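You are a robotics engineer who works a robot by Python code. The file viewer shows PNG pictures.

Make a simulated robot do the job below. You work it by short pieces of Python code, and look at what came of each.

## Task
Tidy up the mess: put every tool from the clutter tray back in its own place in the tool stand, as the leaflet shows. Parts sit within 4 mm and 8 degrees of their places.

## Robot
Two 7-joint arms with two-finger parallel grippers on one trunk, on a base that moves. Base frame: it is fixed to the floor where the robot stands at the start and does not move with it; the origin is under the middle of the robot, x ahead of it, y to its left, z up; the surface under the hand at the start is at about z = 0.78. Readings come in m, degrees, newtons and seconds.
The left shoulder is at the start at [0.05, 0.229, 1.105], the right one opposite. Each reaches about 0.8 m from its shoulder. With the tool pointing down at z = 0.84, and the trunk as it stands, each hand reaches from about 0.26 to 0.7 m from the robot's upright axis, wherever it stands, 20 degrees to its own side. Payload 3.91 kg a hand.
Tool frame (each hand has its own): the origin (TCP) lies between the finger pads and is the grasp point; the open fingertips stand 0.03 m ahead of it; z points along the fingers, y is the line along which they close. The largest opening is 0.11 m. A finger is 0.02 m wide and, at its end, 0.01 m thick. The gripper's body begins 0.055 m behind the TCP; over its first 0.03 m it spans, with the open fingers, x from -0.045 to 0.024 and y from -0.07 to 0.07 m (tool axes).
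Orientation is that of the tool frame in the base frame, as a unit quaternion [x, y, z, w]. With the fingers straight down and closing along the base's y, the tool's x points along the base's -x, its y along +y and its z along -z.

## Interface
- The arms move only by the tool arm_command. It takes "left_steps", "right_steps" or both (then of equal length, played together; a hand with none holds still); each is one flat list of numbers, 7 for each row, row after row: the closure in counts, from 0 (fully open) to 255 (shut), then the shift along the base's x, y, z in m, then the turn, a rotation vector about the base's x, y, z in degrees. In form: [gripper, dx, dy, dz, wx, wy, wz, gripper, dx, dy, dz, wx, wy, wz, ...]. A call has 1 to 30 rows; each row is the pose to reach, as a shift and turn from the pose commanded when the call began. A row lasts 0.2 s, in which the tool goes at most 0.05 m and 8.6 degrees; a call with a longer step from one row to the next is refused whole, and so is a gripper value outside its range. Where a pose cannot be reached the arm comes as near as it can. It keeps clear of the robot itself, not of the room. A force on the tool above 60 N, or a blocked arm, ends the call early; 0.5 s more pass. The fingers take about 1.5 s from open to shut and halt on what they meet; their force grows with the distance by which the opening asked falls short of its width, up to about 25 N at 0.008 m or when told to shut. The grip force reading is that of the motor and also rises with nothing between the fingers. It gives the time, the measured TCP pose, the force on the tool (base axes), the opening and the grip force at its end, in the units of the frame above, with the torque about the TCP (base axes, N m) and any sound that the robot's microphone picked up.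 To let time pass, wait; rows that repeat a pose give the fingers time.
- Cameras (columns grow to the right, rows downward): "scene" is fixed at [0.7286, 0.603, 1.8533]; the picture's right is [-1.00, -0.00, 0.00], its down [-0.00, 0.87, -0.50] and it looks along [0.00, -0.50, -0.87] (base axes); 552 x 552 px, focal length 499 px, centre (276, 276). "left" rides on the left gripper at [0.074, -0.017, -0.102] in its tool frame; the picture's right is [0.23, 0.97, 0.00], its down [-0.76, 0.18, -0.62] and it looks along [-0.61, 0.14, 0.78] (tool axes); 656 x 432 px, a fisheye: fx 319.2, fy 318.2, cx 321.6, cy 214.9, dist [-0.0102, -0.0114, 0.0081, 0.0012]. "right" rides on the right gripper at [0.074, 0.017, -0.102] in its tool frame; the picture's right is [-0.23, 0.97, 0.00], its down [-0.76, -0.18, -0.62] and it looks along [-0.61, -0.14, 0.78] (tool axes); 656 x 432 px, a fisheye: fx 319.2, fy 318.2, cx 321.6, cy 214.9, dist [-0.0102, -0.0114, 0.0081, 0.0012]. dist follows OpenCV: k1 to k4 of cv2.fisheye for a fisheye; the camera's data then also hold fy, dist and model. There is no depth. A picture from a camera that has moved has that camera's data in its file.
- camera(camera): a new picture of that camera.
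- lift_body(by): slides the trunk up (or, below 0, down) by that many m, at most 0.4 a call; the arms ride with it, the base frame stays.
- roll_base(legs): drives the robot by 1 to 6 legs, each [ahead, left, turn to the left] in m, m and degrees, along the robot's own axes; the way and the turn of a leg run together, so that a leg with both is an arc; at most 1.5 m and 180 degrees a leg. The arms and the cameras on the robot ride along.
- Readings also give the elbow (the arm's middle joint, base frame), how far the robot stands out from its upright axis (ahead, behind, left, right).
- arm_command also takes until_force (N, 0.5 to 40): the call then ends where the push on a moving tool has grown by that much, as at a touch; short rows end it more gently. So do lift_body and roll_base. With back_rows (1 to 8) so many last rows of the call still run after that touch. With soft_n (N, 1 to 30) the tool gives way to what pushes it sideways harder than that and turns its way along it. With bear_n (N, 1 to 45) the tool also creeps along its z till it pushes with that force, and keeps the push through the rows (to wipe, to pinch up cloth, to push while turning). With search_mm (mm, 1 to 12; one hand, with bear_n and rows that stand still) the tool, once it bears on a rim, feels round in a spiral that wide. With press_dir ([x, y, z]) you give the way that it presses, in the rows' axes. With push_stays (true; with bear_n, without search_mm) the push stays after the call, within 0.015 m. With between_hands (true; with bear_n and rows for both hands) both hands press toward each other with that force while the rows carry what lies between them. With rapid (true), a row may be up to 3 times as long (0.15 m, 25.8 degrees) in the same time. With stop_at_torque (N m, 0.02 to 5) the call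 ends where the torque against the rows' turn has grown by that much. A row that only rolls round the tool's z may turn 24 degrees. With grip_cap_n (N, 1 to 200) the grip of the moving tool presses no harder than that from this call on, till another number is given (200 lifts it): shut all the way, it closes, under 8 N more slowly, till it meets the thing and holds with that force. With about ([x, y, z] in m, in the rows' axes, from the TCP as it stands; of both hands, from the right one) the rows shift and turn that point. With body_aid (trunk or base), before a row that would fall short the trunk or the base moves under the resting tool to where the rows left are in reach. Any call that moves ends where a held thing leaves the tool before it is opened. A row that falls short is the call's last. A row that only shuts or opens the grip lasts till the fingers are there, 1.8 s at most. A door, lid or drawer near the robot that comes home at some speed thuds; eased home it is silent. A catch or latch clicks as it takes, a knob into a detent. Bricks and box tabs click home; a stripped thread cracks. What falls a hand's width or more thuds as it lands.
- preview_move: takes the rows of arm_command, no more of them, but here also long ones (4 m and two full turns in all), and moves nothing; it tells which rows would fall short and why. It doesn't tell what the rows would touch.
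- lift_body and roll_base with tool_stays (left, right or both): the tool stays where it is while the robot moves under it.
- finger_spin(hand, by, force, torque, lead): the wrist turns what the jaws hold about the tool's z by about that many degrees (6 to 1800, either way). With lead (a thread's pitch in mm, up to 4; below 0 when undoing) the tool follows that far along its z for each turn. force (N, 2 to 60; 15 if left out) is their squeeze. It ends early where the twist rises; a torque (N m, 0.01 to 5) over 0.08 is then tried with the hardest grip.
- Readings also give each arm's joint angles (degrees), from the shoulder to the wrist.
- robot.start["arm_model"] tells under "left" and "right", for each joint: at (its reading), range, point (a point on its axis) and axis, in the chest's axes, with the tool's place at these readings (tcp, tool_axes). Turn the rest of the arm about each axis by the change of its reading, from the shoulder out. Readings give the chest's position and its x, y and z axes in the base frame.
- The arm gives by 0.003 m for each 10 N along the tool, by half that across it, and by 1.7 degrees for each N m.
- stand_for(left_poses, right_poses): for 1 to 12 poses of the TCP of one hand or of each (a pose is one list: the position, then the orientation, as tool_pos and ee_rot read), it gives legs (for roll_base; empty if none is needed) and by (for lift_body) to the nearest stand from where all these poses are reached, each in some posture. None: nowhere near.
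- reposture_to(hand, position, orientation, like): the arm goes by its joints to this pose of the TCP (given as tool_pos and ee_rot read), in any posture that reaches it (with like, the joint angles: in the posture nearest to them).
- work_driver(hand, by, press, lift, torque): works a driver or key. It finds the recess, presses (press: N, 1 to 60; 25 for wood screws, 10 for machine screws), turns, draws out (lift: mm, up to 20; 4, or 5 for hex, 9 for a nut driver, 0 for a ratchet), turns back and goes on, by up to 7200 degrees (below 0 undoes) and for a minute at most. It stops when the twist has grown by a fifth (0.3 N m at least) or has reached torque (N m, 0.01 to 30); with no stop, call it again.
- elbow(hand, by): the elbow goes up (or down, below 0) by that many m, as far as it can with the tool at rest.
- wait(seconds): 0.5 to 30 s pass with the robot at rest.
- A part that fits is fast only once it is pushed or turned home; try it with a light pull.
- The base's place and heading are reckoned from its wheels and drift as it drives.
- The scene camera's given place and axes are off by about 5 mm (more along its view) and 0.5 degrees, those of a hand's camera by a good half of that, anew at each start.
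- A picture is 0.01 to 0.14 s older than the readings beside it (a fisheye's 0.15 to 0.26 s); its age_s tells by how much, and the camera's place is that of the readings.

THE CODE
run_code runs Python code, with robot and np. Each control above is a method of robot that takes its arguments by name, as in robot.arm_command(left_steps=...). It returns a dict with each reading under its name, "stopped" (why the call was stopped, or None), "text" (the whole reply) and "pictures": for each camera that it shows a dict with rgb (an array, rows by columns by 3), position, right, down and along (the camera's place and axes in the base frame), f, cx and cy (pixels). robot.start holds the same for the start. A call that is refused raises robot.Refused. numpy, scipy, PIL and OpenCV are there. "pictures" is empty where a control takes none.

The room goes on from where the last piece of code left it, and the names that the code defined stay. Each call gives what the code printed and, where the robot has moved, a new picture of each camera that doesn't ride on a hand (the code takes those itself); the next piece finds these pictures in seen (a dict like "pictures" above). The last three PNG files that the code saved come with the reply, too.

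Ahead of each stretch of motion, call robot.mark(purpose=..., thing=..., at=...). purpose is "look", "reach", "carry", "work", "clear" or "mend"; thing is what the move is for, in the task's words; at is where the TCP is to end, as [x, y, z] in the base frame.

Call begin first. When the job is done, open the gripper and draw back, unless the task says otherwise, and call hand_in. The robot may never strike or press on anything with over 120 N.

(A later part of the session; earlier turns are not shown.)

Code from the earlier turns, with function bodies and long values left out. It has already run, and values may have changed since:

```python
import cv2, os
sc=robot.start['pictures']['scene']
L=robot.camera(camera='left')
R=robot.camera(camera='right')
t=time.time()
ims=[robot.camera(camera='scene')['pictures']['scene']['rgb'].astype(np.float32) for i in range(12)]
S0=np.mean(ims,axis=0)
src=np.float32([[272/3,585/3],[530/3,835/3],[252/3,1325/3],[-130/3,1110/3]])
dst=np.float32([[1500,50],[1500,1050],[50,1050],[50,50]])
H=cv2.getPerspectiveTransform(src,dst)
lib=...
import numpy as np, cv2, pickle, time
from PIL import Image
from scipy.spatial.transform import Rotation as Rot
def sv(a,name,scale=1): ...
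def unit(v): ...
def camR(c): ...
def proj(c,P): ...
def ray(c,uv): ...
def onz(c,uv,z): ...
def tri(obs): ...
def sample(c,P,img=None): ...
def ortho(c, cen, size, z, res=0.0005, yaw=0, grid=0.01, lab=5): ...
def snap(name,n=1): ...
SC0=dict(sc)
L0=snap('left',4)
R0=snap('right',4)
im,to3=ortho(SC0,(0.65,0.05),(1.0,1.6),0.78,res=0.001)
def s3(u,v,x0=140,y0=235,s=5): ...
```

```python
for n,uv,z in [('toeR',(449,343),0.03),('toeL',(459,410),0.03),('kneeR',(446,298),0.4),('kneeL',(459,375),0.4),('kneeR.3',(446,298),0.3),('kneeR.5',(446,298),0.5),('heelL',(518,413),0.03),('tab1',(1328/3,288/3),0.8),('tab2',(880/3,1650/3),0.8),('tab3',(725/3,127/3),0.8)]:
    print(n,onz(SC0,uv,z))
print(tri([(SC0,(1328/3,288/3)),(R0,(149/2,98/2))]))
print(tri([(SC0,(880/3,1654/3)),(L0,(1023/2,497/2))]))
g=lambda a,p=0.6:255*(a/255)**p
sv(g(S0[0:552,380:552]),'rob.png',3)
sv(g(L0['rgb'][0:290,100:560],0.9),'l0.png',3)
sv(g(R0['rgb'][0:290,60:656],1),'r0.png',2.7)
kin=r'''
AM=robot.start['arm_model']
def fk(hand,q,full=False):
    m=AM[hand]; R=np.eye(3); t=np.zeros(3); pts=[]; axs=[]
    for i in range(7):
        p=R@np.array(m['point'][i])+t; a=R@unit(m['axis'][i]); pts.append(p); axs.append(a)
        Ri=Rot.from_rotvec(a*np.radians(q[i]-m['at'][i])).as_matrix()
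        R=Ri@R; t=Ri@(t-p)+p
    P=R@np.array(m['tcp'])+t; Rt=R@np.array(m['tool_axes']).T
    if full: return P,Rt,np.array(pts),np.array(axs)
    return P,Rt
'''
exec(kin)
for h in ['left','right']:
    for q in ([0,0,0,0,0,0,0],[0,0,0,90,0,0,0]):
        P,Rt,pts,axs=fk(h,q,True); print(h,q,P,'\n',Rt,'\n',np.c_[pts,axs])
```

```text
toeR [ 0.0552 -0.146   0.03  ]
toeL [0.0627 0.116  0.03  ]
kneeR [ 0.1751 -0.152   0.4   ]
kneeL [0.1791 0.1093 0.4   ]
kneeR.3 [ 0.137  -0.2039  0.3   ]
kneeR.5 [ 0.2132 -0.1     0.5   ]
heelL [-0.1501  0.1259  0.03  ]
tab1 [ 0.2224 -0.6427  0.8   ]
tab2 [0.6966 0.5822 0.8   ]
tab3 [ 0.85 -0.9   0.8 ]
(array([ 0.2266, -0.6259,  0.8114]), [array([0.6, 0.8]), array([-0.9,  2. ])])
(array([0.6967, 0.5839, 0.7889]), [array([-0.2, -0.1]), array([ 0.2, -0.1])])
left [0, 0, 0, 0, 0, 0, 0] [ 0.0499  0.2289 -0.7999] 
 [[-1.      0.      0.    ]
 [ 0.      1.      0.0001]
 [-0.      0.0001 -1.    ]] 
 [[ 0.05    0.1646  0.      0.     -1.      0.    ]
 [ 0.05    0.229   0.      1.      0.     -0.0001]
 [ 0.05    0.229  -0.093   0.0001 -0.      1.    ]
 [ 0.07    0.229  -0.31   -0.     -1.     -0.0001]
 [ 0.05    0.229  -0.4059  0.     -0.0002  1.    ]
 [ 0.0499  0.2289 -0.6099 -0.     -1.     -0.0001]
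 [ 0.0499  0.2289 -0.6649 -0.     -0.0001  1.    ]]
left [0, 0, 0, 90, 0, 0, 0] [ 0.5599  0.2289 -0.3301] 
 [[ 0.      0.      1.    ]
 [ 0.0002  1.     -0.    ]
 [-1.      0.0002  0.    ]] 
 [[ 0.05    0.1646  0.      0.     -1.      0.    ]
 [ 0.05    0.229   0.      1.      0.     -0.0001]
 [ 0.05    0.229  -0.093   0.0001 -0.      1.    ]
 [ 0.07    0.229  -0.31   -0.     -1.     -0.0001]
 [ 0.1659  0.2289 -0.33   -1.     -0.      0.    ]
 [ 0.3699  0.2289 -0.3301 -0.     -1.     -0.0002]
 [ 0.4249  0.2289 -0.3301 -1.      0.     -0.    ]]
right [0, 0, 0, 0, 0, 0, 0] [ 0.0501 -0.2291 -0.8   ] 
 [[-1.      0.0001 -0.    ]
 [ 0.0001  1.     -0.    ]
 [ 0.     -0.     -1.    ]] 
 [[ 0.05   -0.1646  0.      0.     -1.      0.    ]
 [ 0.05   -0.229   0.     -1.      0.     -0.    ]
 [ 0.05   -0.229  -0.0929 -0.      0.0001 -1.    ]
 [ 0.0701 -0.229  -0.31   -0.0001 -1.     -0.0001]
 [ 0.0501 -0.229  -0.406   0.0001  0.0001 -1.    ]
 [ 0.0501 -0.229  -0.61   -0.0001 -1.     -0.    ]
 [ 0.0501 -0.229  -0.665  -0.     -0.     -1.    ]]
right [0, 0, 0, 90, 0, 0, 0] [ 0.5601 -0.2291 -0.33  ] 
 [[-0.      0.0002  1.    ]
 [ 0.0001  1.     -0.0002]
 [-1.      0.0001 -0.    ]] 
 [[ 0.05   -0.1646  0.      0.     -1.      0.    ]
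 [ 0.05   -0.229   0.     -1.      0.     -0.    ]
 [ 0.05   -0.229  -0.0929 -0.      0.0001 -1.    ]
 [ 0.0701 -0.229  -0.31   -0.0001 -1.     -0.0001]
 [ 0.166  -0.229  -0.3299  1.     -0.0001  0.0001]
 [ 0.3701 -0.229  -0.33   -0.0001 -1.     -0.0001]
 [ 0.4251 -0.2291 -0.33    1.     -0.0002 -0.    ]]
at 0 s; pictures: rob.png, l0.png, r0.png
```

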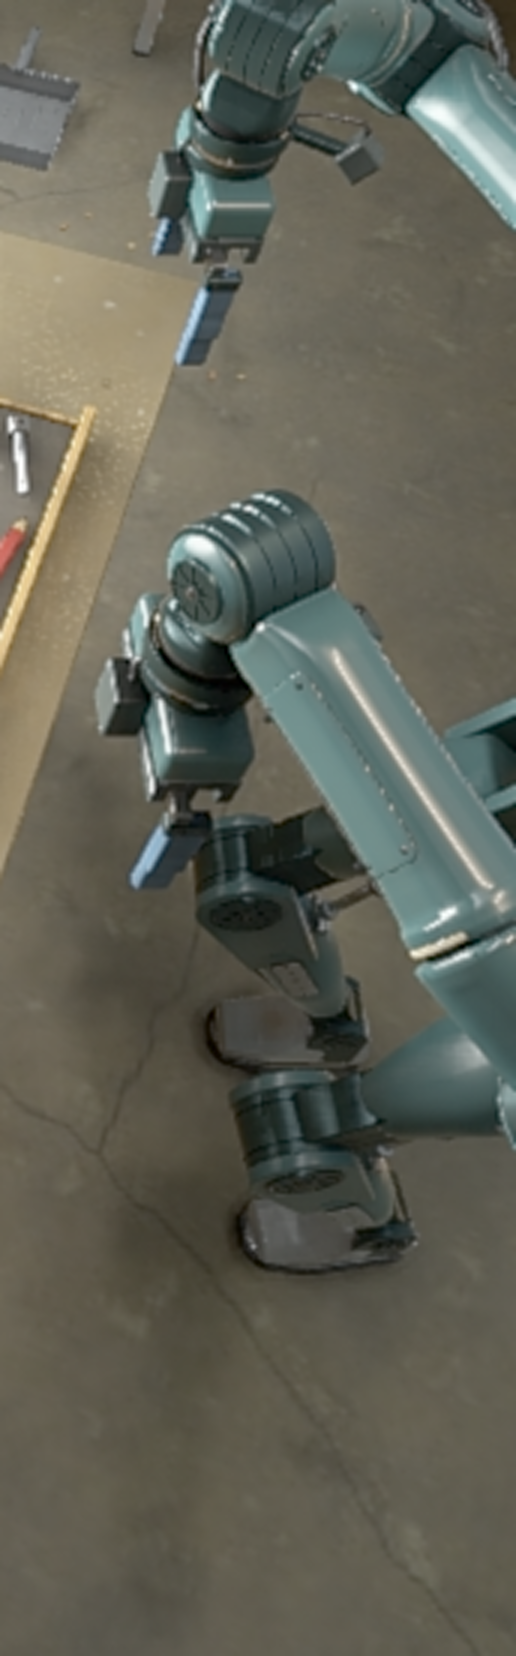

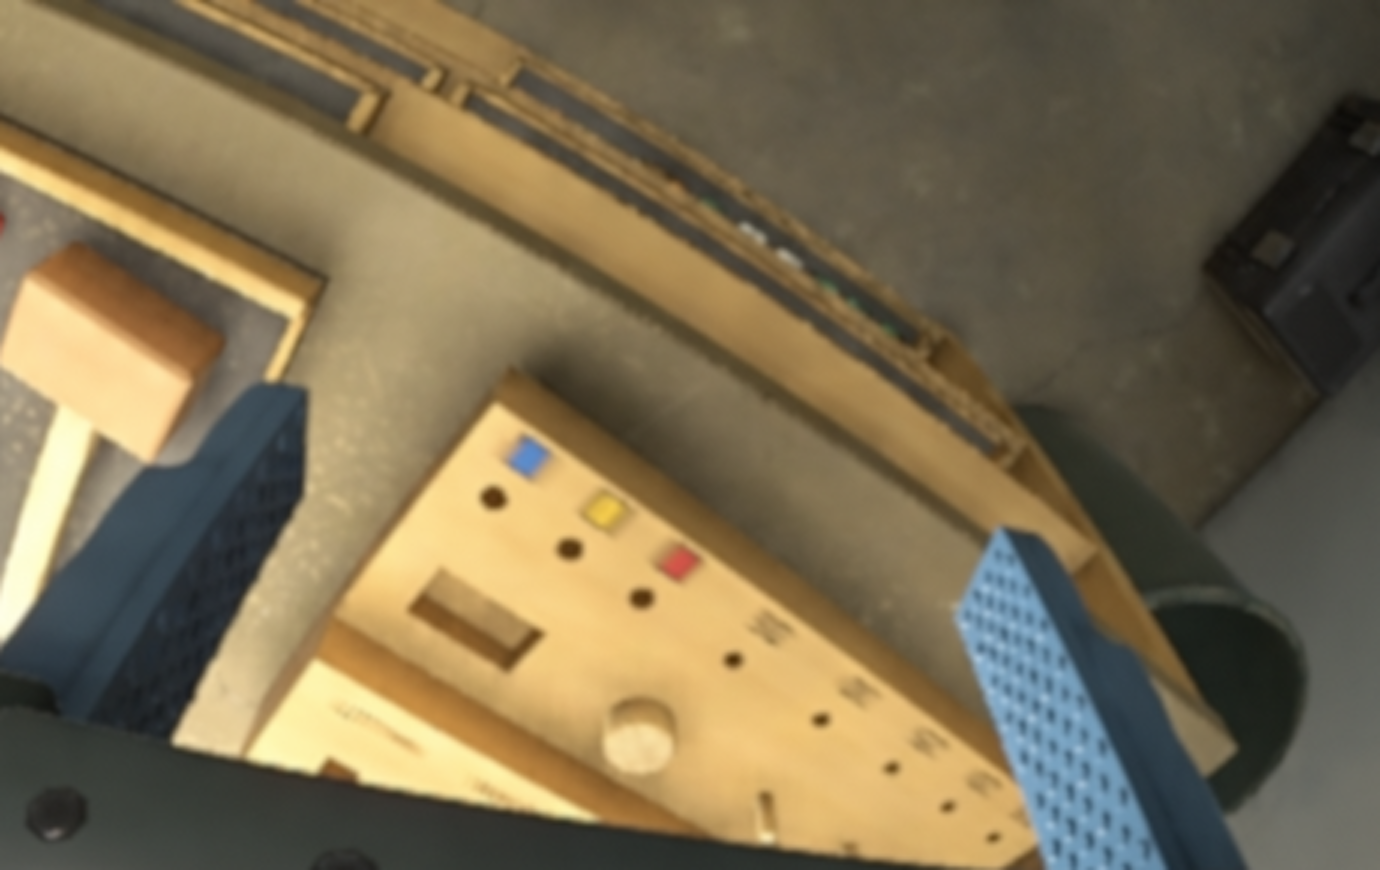

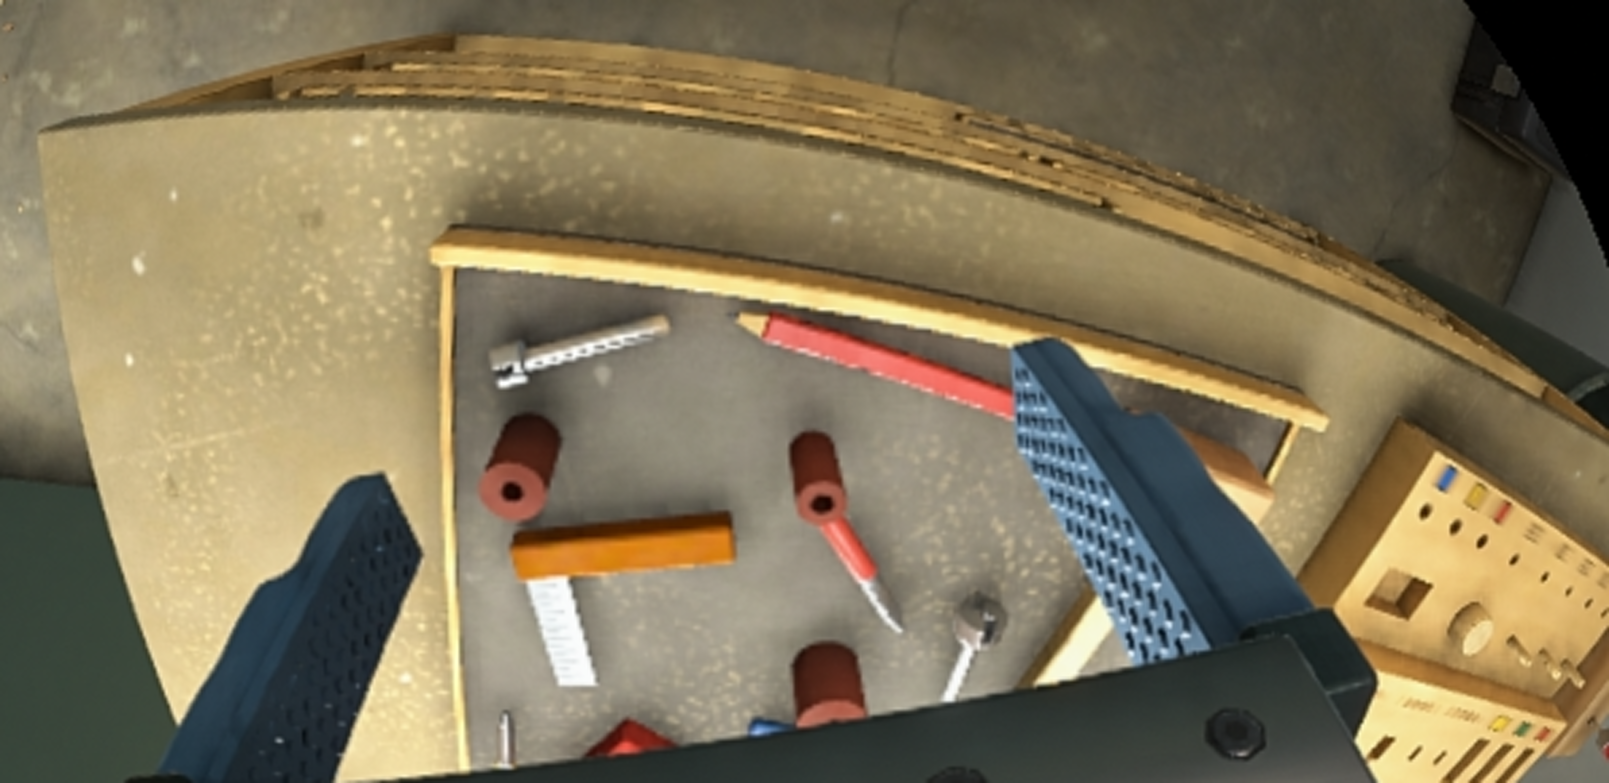

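```python
lib2=r'''
def crop(c,x0,y0,x1,y1,s=6,marks=(),lines=(),step=10,gam=1.0,img=None):
    a=np.asarray(c['rgb'] if img is None else img,np.float32)
    M=np.array([[s,0,(0.5-x0)*s-0.5],[0,s,(0.5-y0)*s-0.5]],np.float32)
    a=cv2.warpAffine(a,M,(int((x1-x0)*s),int((y1-y0)*s)),flags=cv2.INTER_CUBIC)
    a=(255*np.clip(a/255,0,1)**gam).astype(np.uint8).copy()
    if step:
        for x in range(int(np.ceil(x0/step))*step,int(x1),step):
            u=int((x-x0)*s); cv2.line(a,(u,0),(u,6),(0,255,255),1); cv2.putText(a,str(x),(u-10,17),0,0.36,(0,255,255),1,cv2.LINE_AA)
        for y in range(int(np.ceil(y0/step))*step,int(y1),step):
            v=int((y-y0)*s); cv2.line(a,(0,v),(6,v),(0,255,255),1); cv2.putText(a,str(y),(8,v+4),0,0.36,(0,255,255),1,cv2.LINE_AA)
    f=lambda p:(int(round(((p[0]-x0)*s-0.5)*16)),int(round(((p[1]-y0)*s-0.5)*16)))
    for p in marks:
        if abs(p[0])<2000 and abs(p[1])<2000: cv2.circle(a,f(p),32,(255,0,255),-1,cv2.LINE_AA,4)
    for l in lines:
        for p,q in zip(l[:-1],l[1:]):
            if max(abs(p[0]),abs(p[1]),abs(q[0]),abs(q[1]))<2000: cv2.line(a,f(p),f(q),(0,255,0),1,cv2.LINE_AA,4)
    return a
def hcat(ims):
    h=max(i.shape[0] for i in ims); return np.hstack([np.pad(i,((0,h-i.shape[0]),(0,4),(0,0))) for i in ims])
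def vcat(ims):
    w=max(i.shape[1] for i in ims); return np.vstack([np.pad(i,((0,4),(0,w-i.shape[1]),(0,0))) for i in ims])
def dens(P,n=8):
    P=np.asarray(P,float); return np.vstack([np.linspace(p,q,n,endpoint=False) for p,q in zip(P[:-1],P[1:])]+[P[-1:]])
def tcp(st,h): return np.array(st[h+'_tool_pos']),Rot.from_quat(st[h+'_ee_rot']).as_matrix()
def padlines(P,R,op):
    return [dens([[-.01,s*op/2,-.03],[-.01,s*op/2,.03],[.01,s*op/2,.03],[.01,s*op/2,-.03]])@R.T+P for s in (1,-1)]
'''
open('lib.py','a').write(lib2); exec(lib2)
st=robot.start
PL,RL=tcp(st,'left'); PR,RR=tcp(st,'right')
a=crop(SC0,410,240,460,305,10,lines=[proj(SC0,l) for l in padlines(PL,RL,.11)],gam=.7)
b=crop(SC0,420,60,470,125,10,lines=[proj(SC0,l) for l in padlines(PR,RR,.11)],gam=.7)
sv(hcat([a,b]),'a.png')
ls=[proj(R0,l) for l in padlines(PR,RR,.11)]
a=crop(R0,140,160,230,260,7,lines=ls,gam=.6); b=crop(R0,420,110,510,210,7,lines=ls)
sv(hcat([a,b]),'b.png')
ls=[proj(L0,l) for l in padlines(PL,RL,.11)]
a=crop(L0,130,115,220,215,7,lines=ls,gam=.6); b=crop(L0,405,160,495,260,7,lines=ls)
sv(hcat([a,b]),'c.png')
r=robot.preview_move(right_steps=[0,0.2,0,-0.1,0,0,0, 0,0.4,0,-0.15,0,0,0]); print(r)
print(robot.stand_for(right_poses=[[0.958,-0.464,0.84,0,1,0,0]]))
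for n,uv,z in [('wall1',(915/3,165/3),0),('wall2',(985/3,45/3),0),('pan1',(1068/3,138/3),0),('pan2',(1188/3,165/3),0),('pan3',(1215/3,90/3),0),('pan4',(1100/3,65/3),0),('leg',(1280/3,55/3),0),('back2',(360/3,655/3),0.8)]:
    p=onz(SC0,uv,z); print(n,p,'a,b',p[:2]@[0.9326,-0.361]-0.4394,p[:2]@[0.361,0.9326])
for n,uv,z in [('toolbox',(1005/2,180/2),0.15),('toolbox',(1100/2,65/2),0.15),('bin',(900/2,272/2),0)]:
    p=onz(L0,uv,z); print(n,p,'a,b',p[:2]@[0.9326,-0.361]-0.4394,p[:2]@[0.361,0.9326])
```

```text
{'stopped': None, 'text': 'right hand would fall short: row 2 (row 2: the arm is stretched; short by 0.117 m and 0.0 degrees; no clear posture reaches the last pose from here; it does with the base 0.2 m ahead and 0.0 to the left; with body_aid the robot looks for a place from which the rows are in reach)', 'right hand would fall short': 'row 2 (row 2: the arm is stretched; short by 0.117 m and 0.0 degrees; no clear posture reaches the last pose from here; it does with the base 0.2 m ahead and 0.0 to the left; with body_aid the robot looks for a place from which the rows are in reach)', 'pictures': {}}
{'stopped': None, 'text': 'legs: None\nby: None', 'legs': None, 'by': None, 'pictures': {}}
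wall1 [ 0.5737 -1.9284  0.    ] a,b 0.791802003947665 -1.591340633447254
wall2 [ 0.4215 -2.3084  0.    ] a,b 0.7870512332671009 -2.0006045484599855
pan1 [ 0.2745 -2.011   0.    ] a,b 0.5425484252436613 -1.7763718151228869
pan2 [ 0.0507 -1.9309  0.    ] a,b 0.3049107626682086 -1.7824231873465195
pan3 [-0.0298 -2.1625  0.    ] a,b 0.3135159584052357 -2.0275296697243665
pan4 [ 0.1924 -2.2428  0.    ] a,b 0.549705946365613 -2.022163261697836
leg [-0.176  -2.2776  0.    ] a,b 0.21870347466268858 -2.1876653093403915
back2 [ 1.1391 -0.1741  0.8   ] a,b 0.6857787231621024 0.2488007270837345
toolbox [0.4761 0.8126 0.15  ] a,b -0.2887147409320163 0.9297524167420936
toolbox [0.1775 0.9189 0.15  ] a,b -0.605628822014848 0.9210438047836106
bin [0.7673 0.7644 0.    ] a,b 0.00024724668609282796 0.9898722035857903
at 0 s; pictures: scene, a.png, b.png, c.png
```

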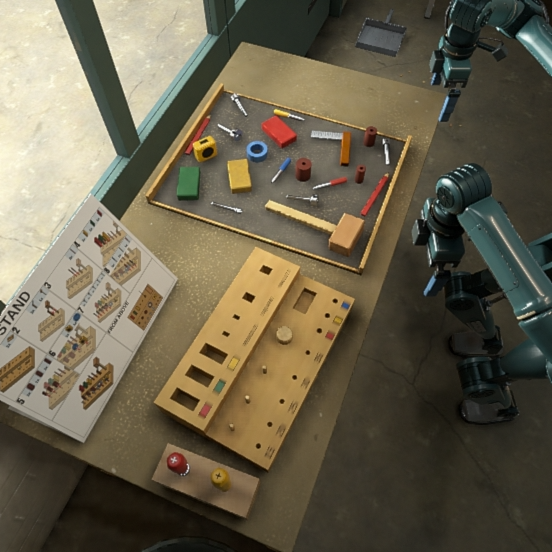

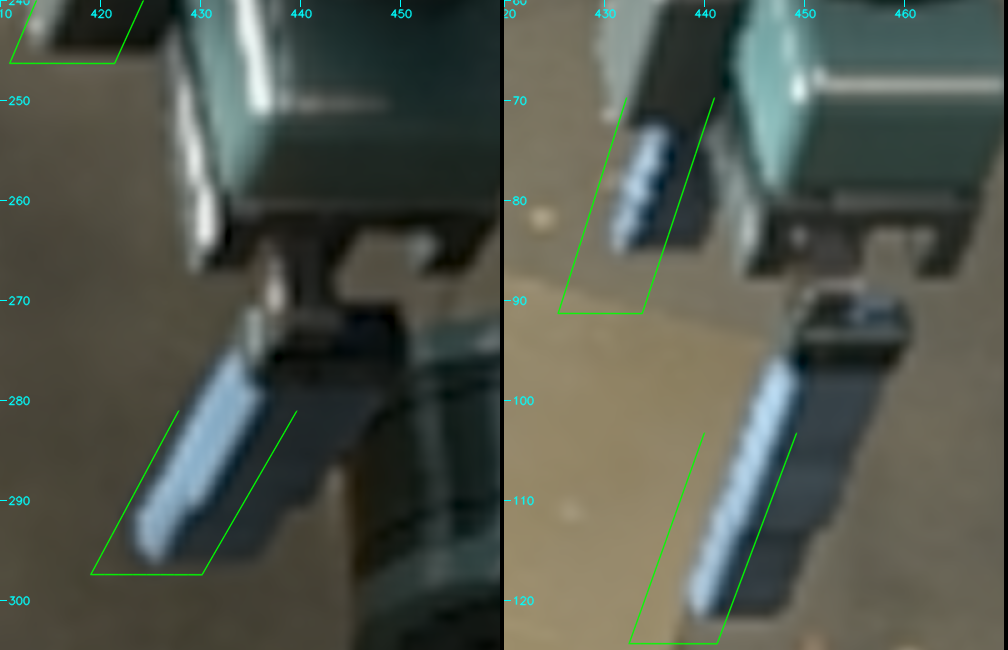

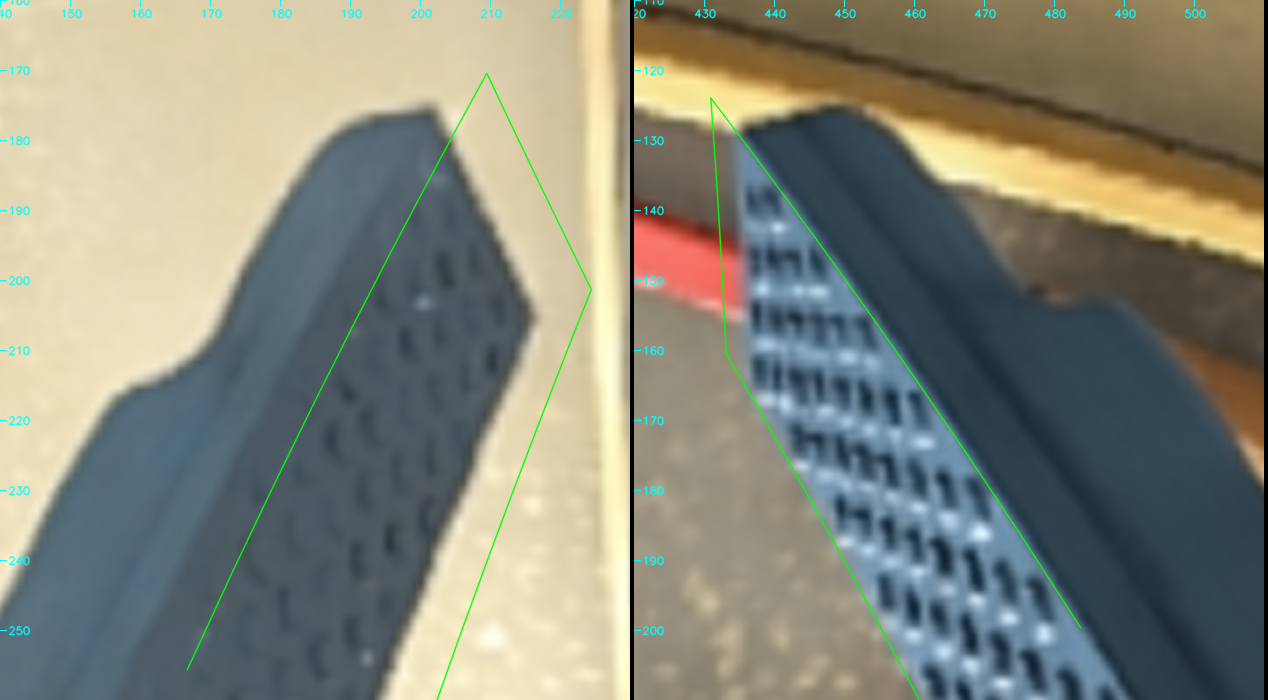

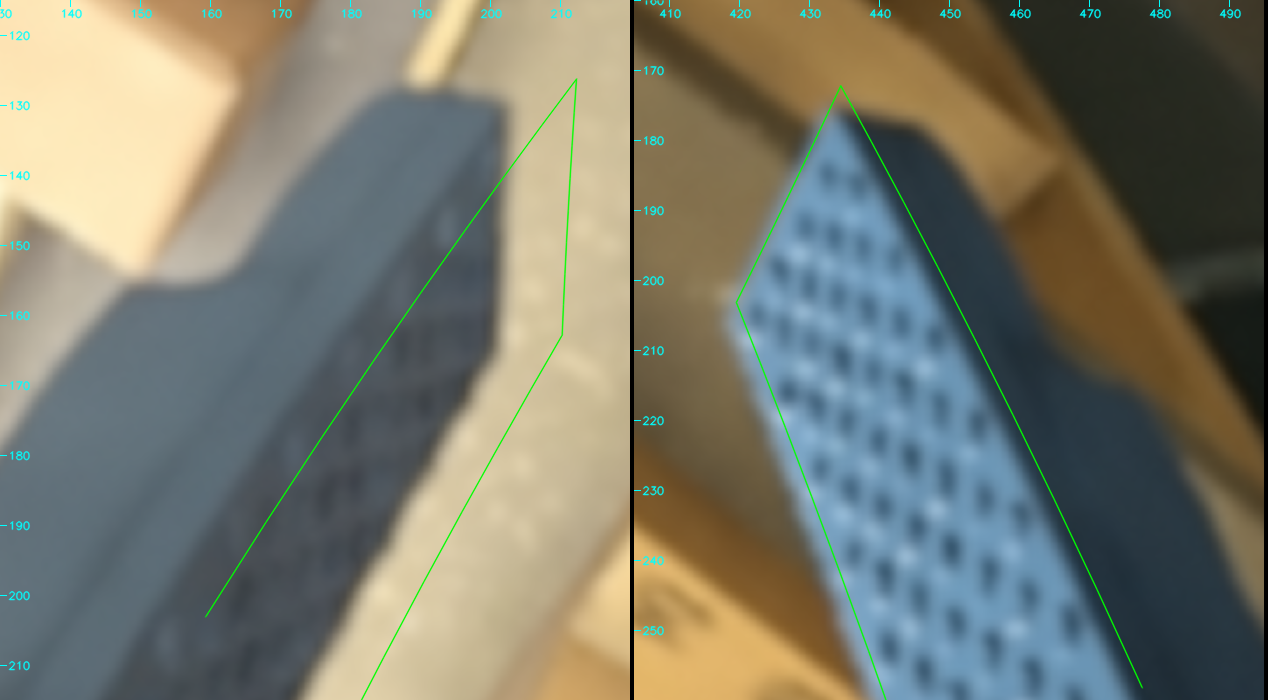

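```python
sv(crop(R0,200,70,460,290,6),'a.png')
sv(crop(R0,500,130,656,330,7,gam=1.2),'b.png')
sv(crop(L0,0,0,300,280,5,gam=1.2),'c.png')
```

```text
at 0 s; pictures: a.png, b.png, c.png
```

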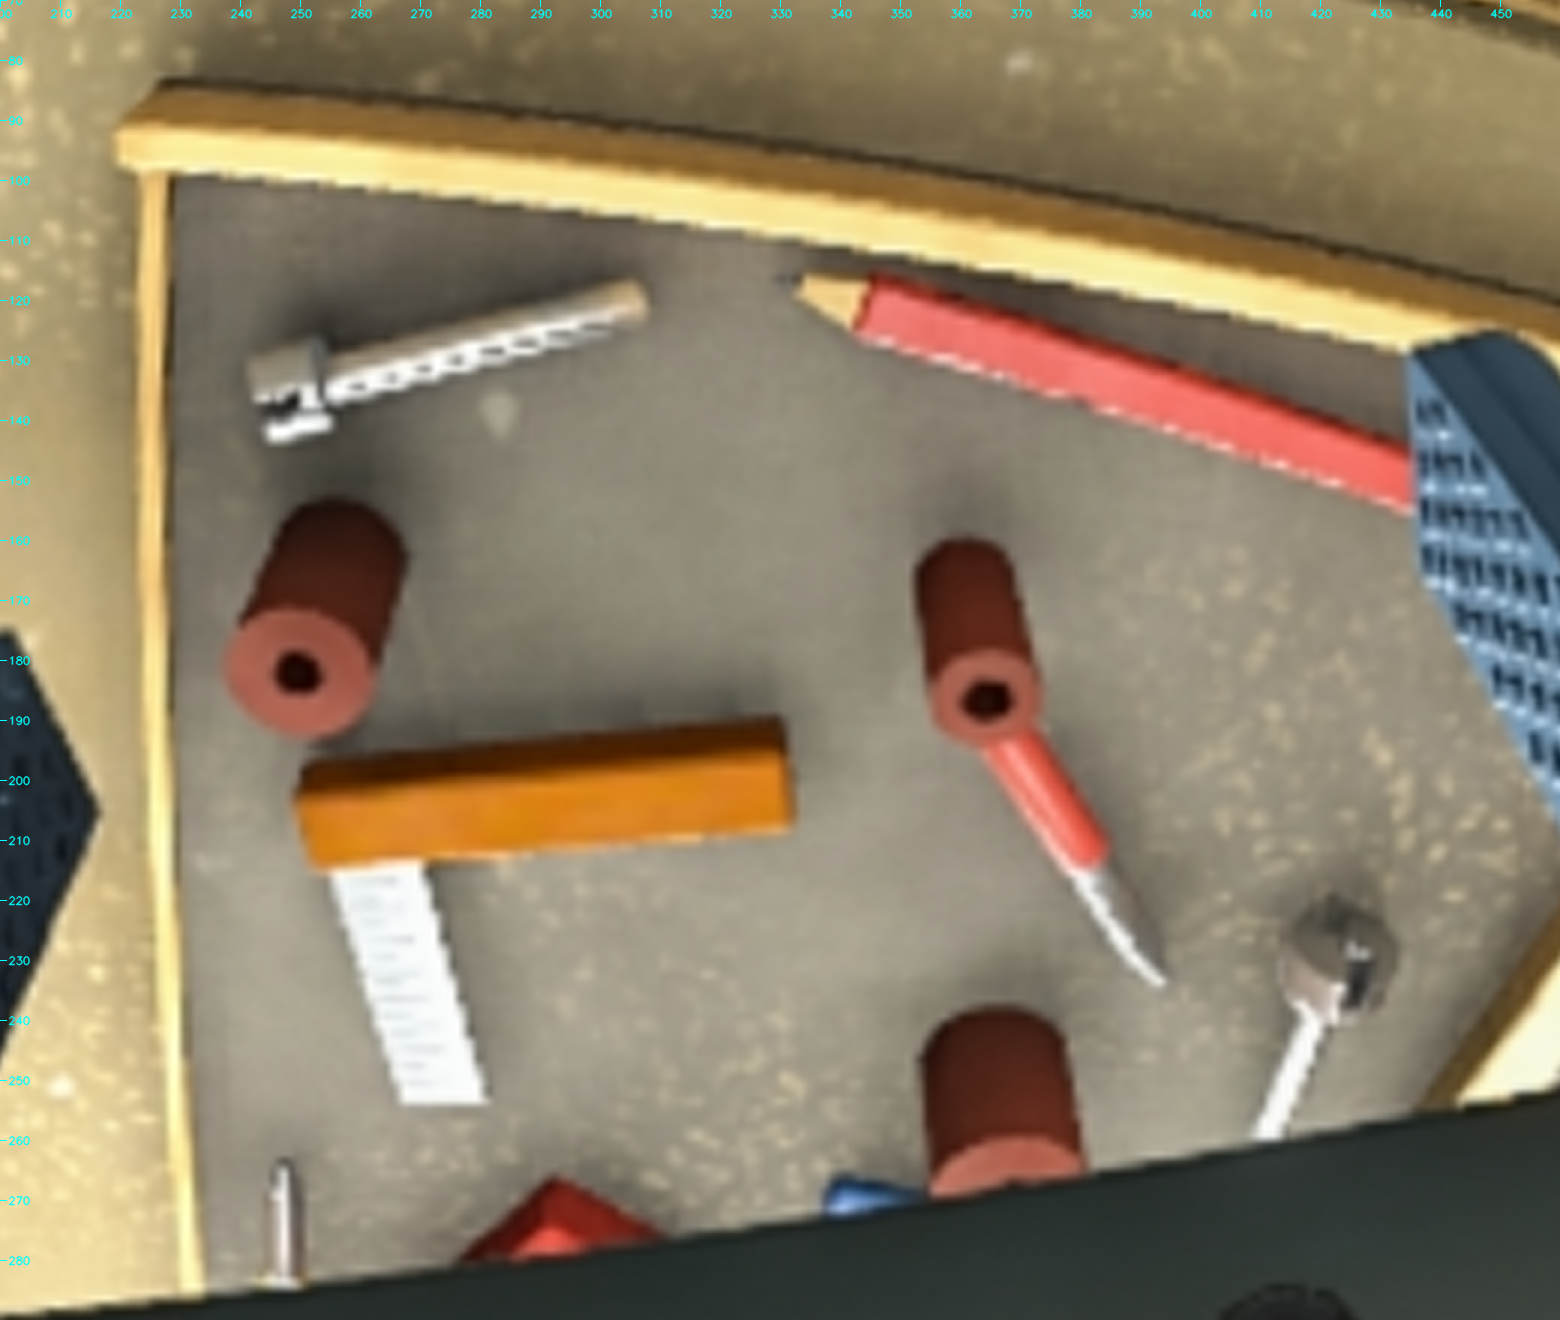

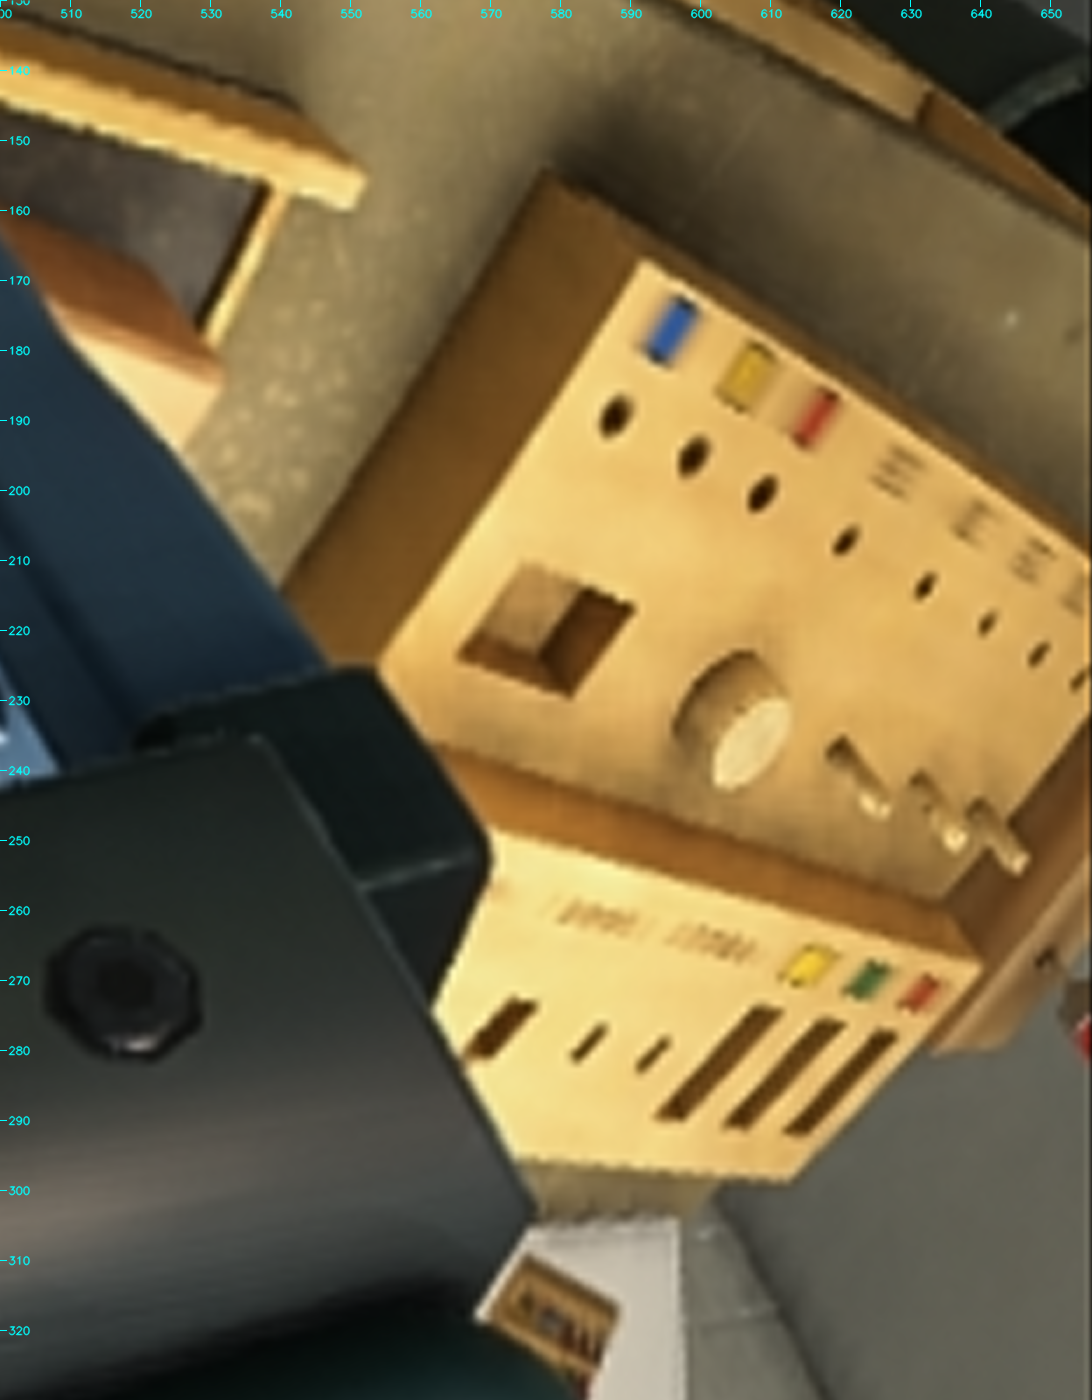

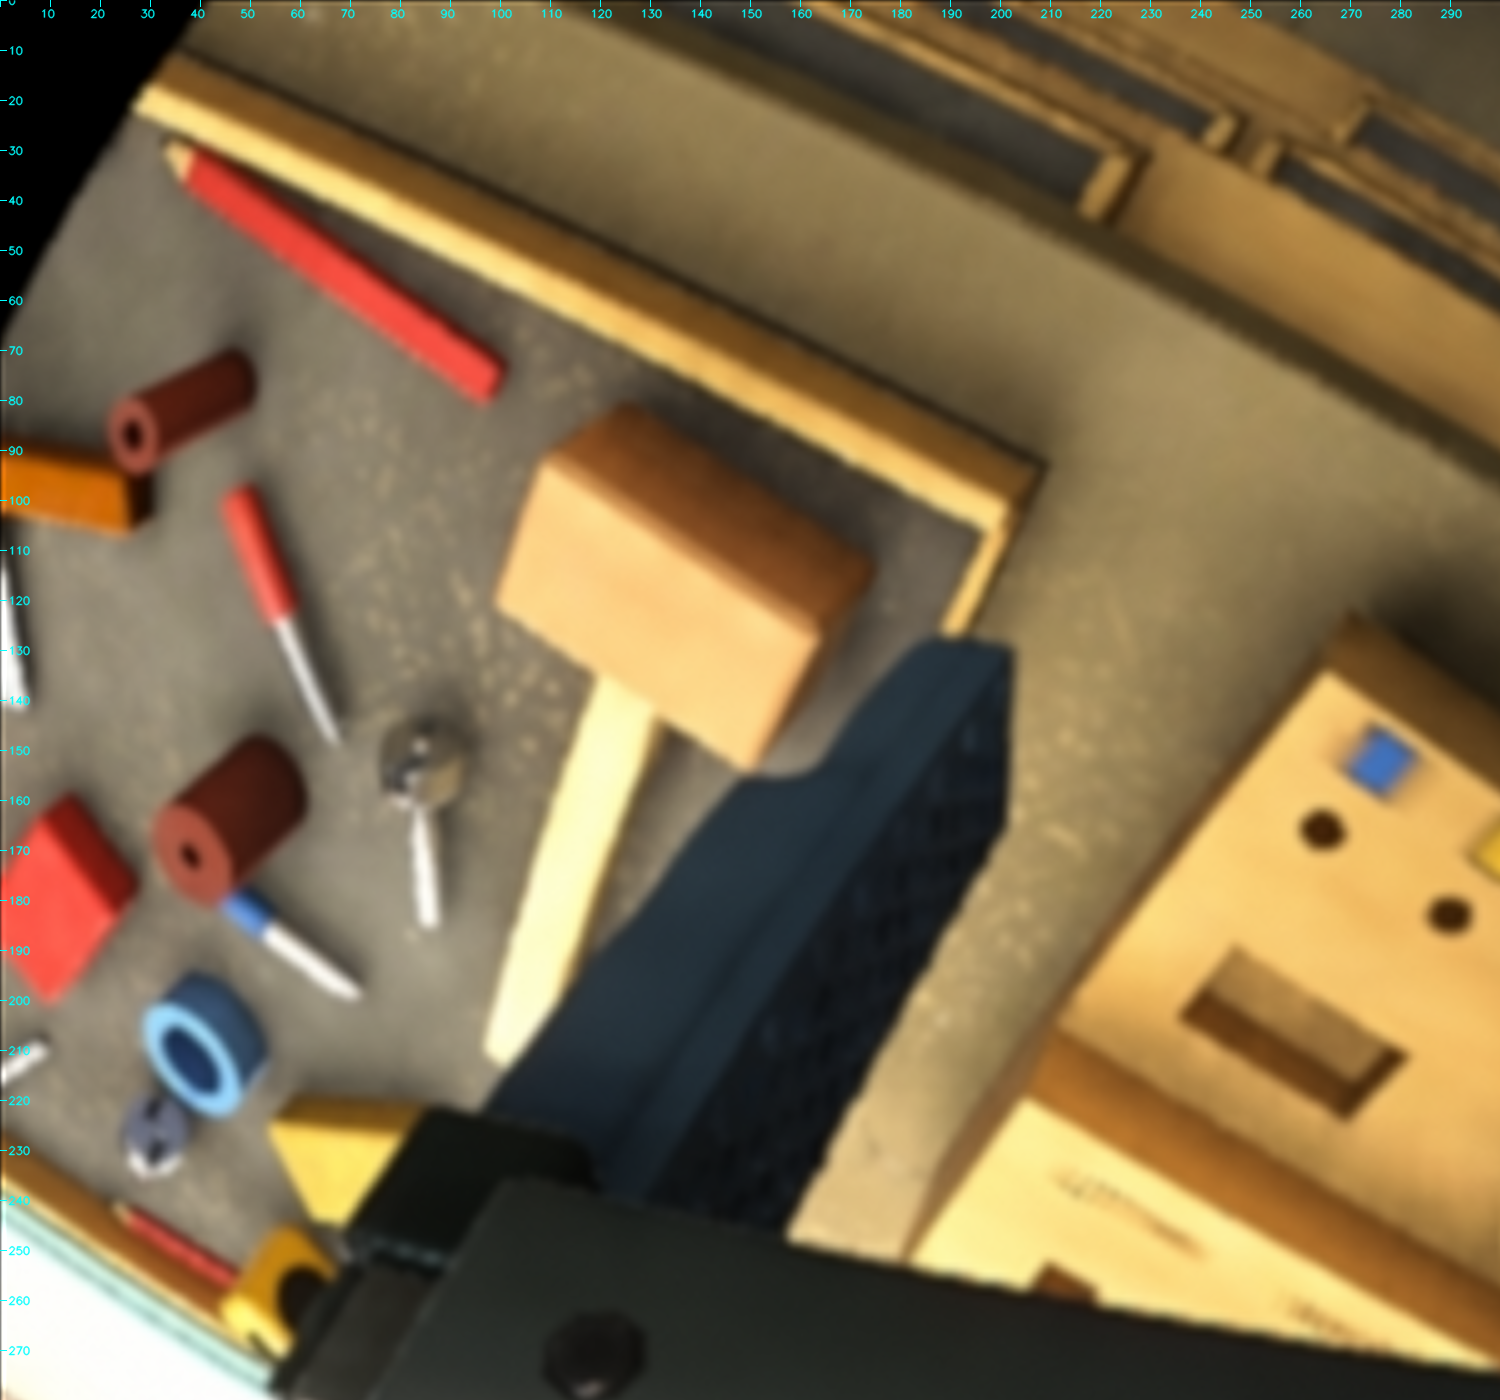

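```python
sv(crop(SC0,255,105,420,280,8,gam=.85),'a.png')
sv(crop(SC0,140,78,320,225,8,gam=.85),'b.png')
sv(crop(SC0,145,240,365,480,6.5),'c.png')
```

```text
at 0 s; pictures: a.png, b.png, c.png
```

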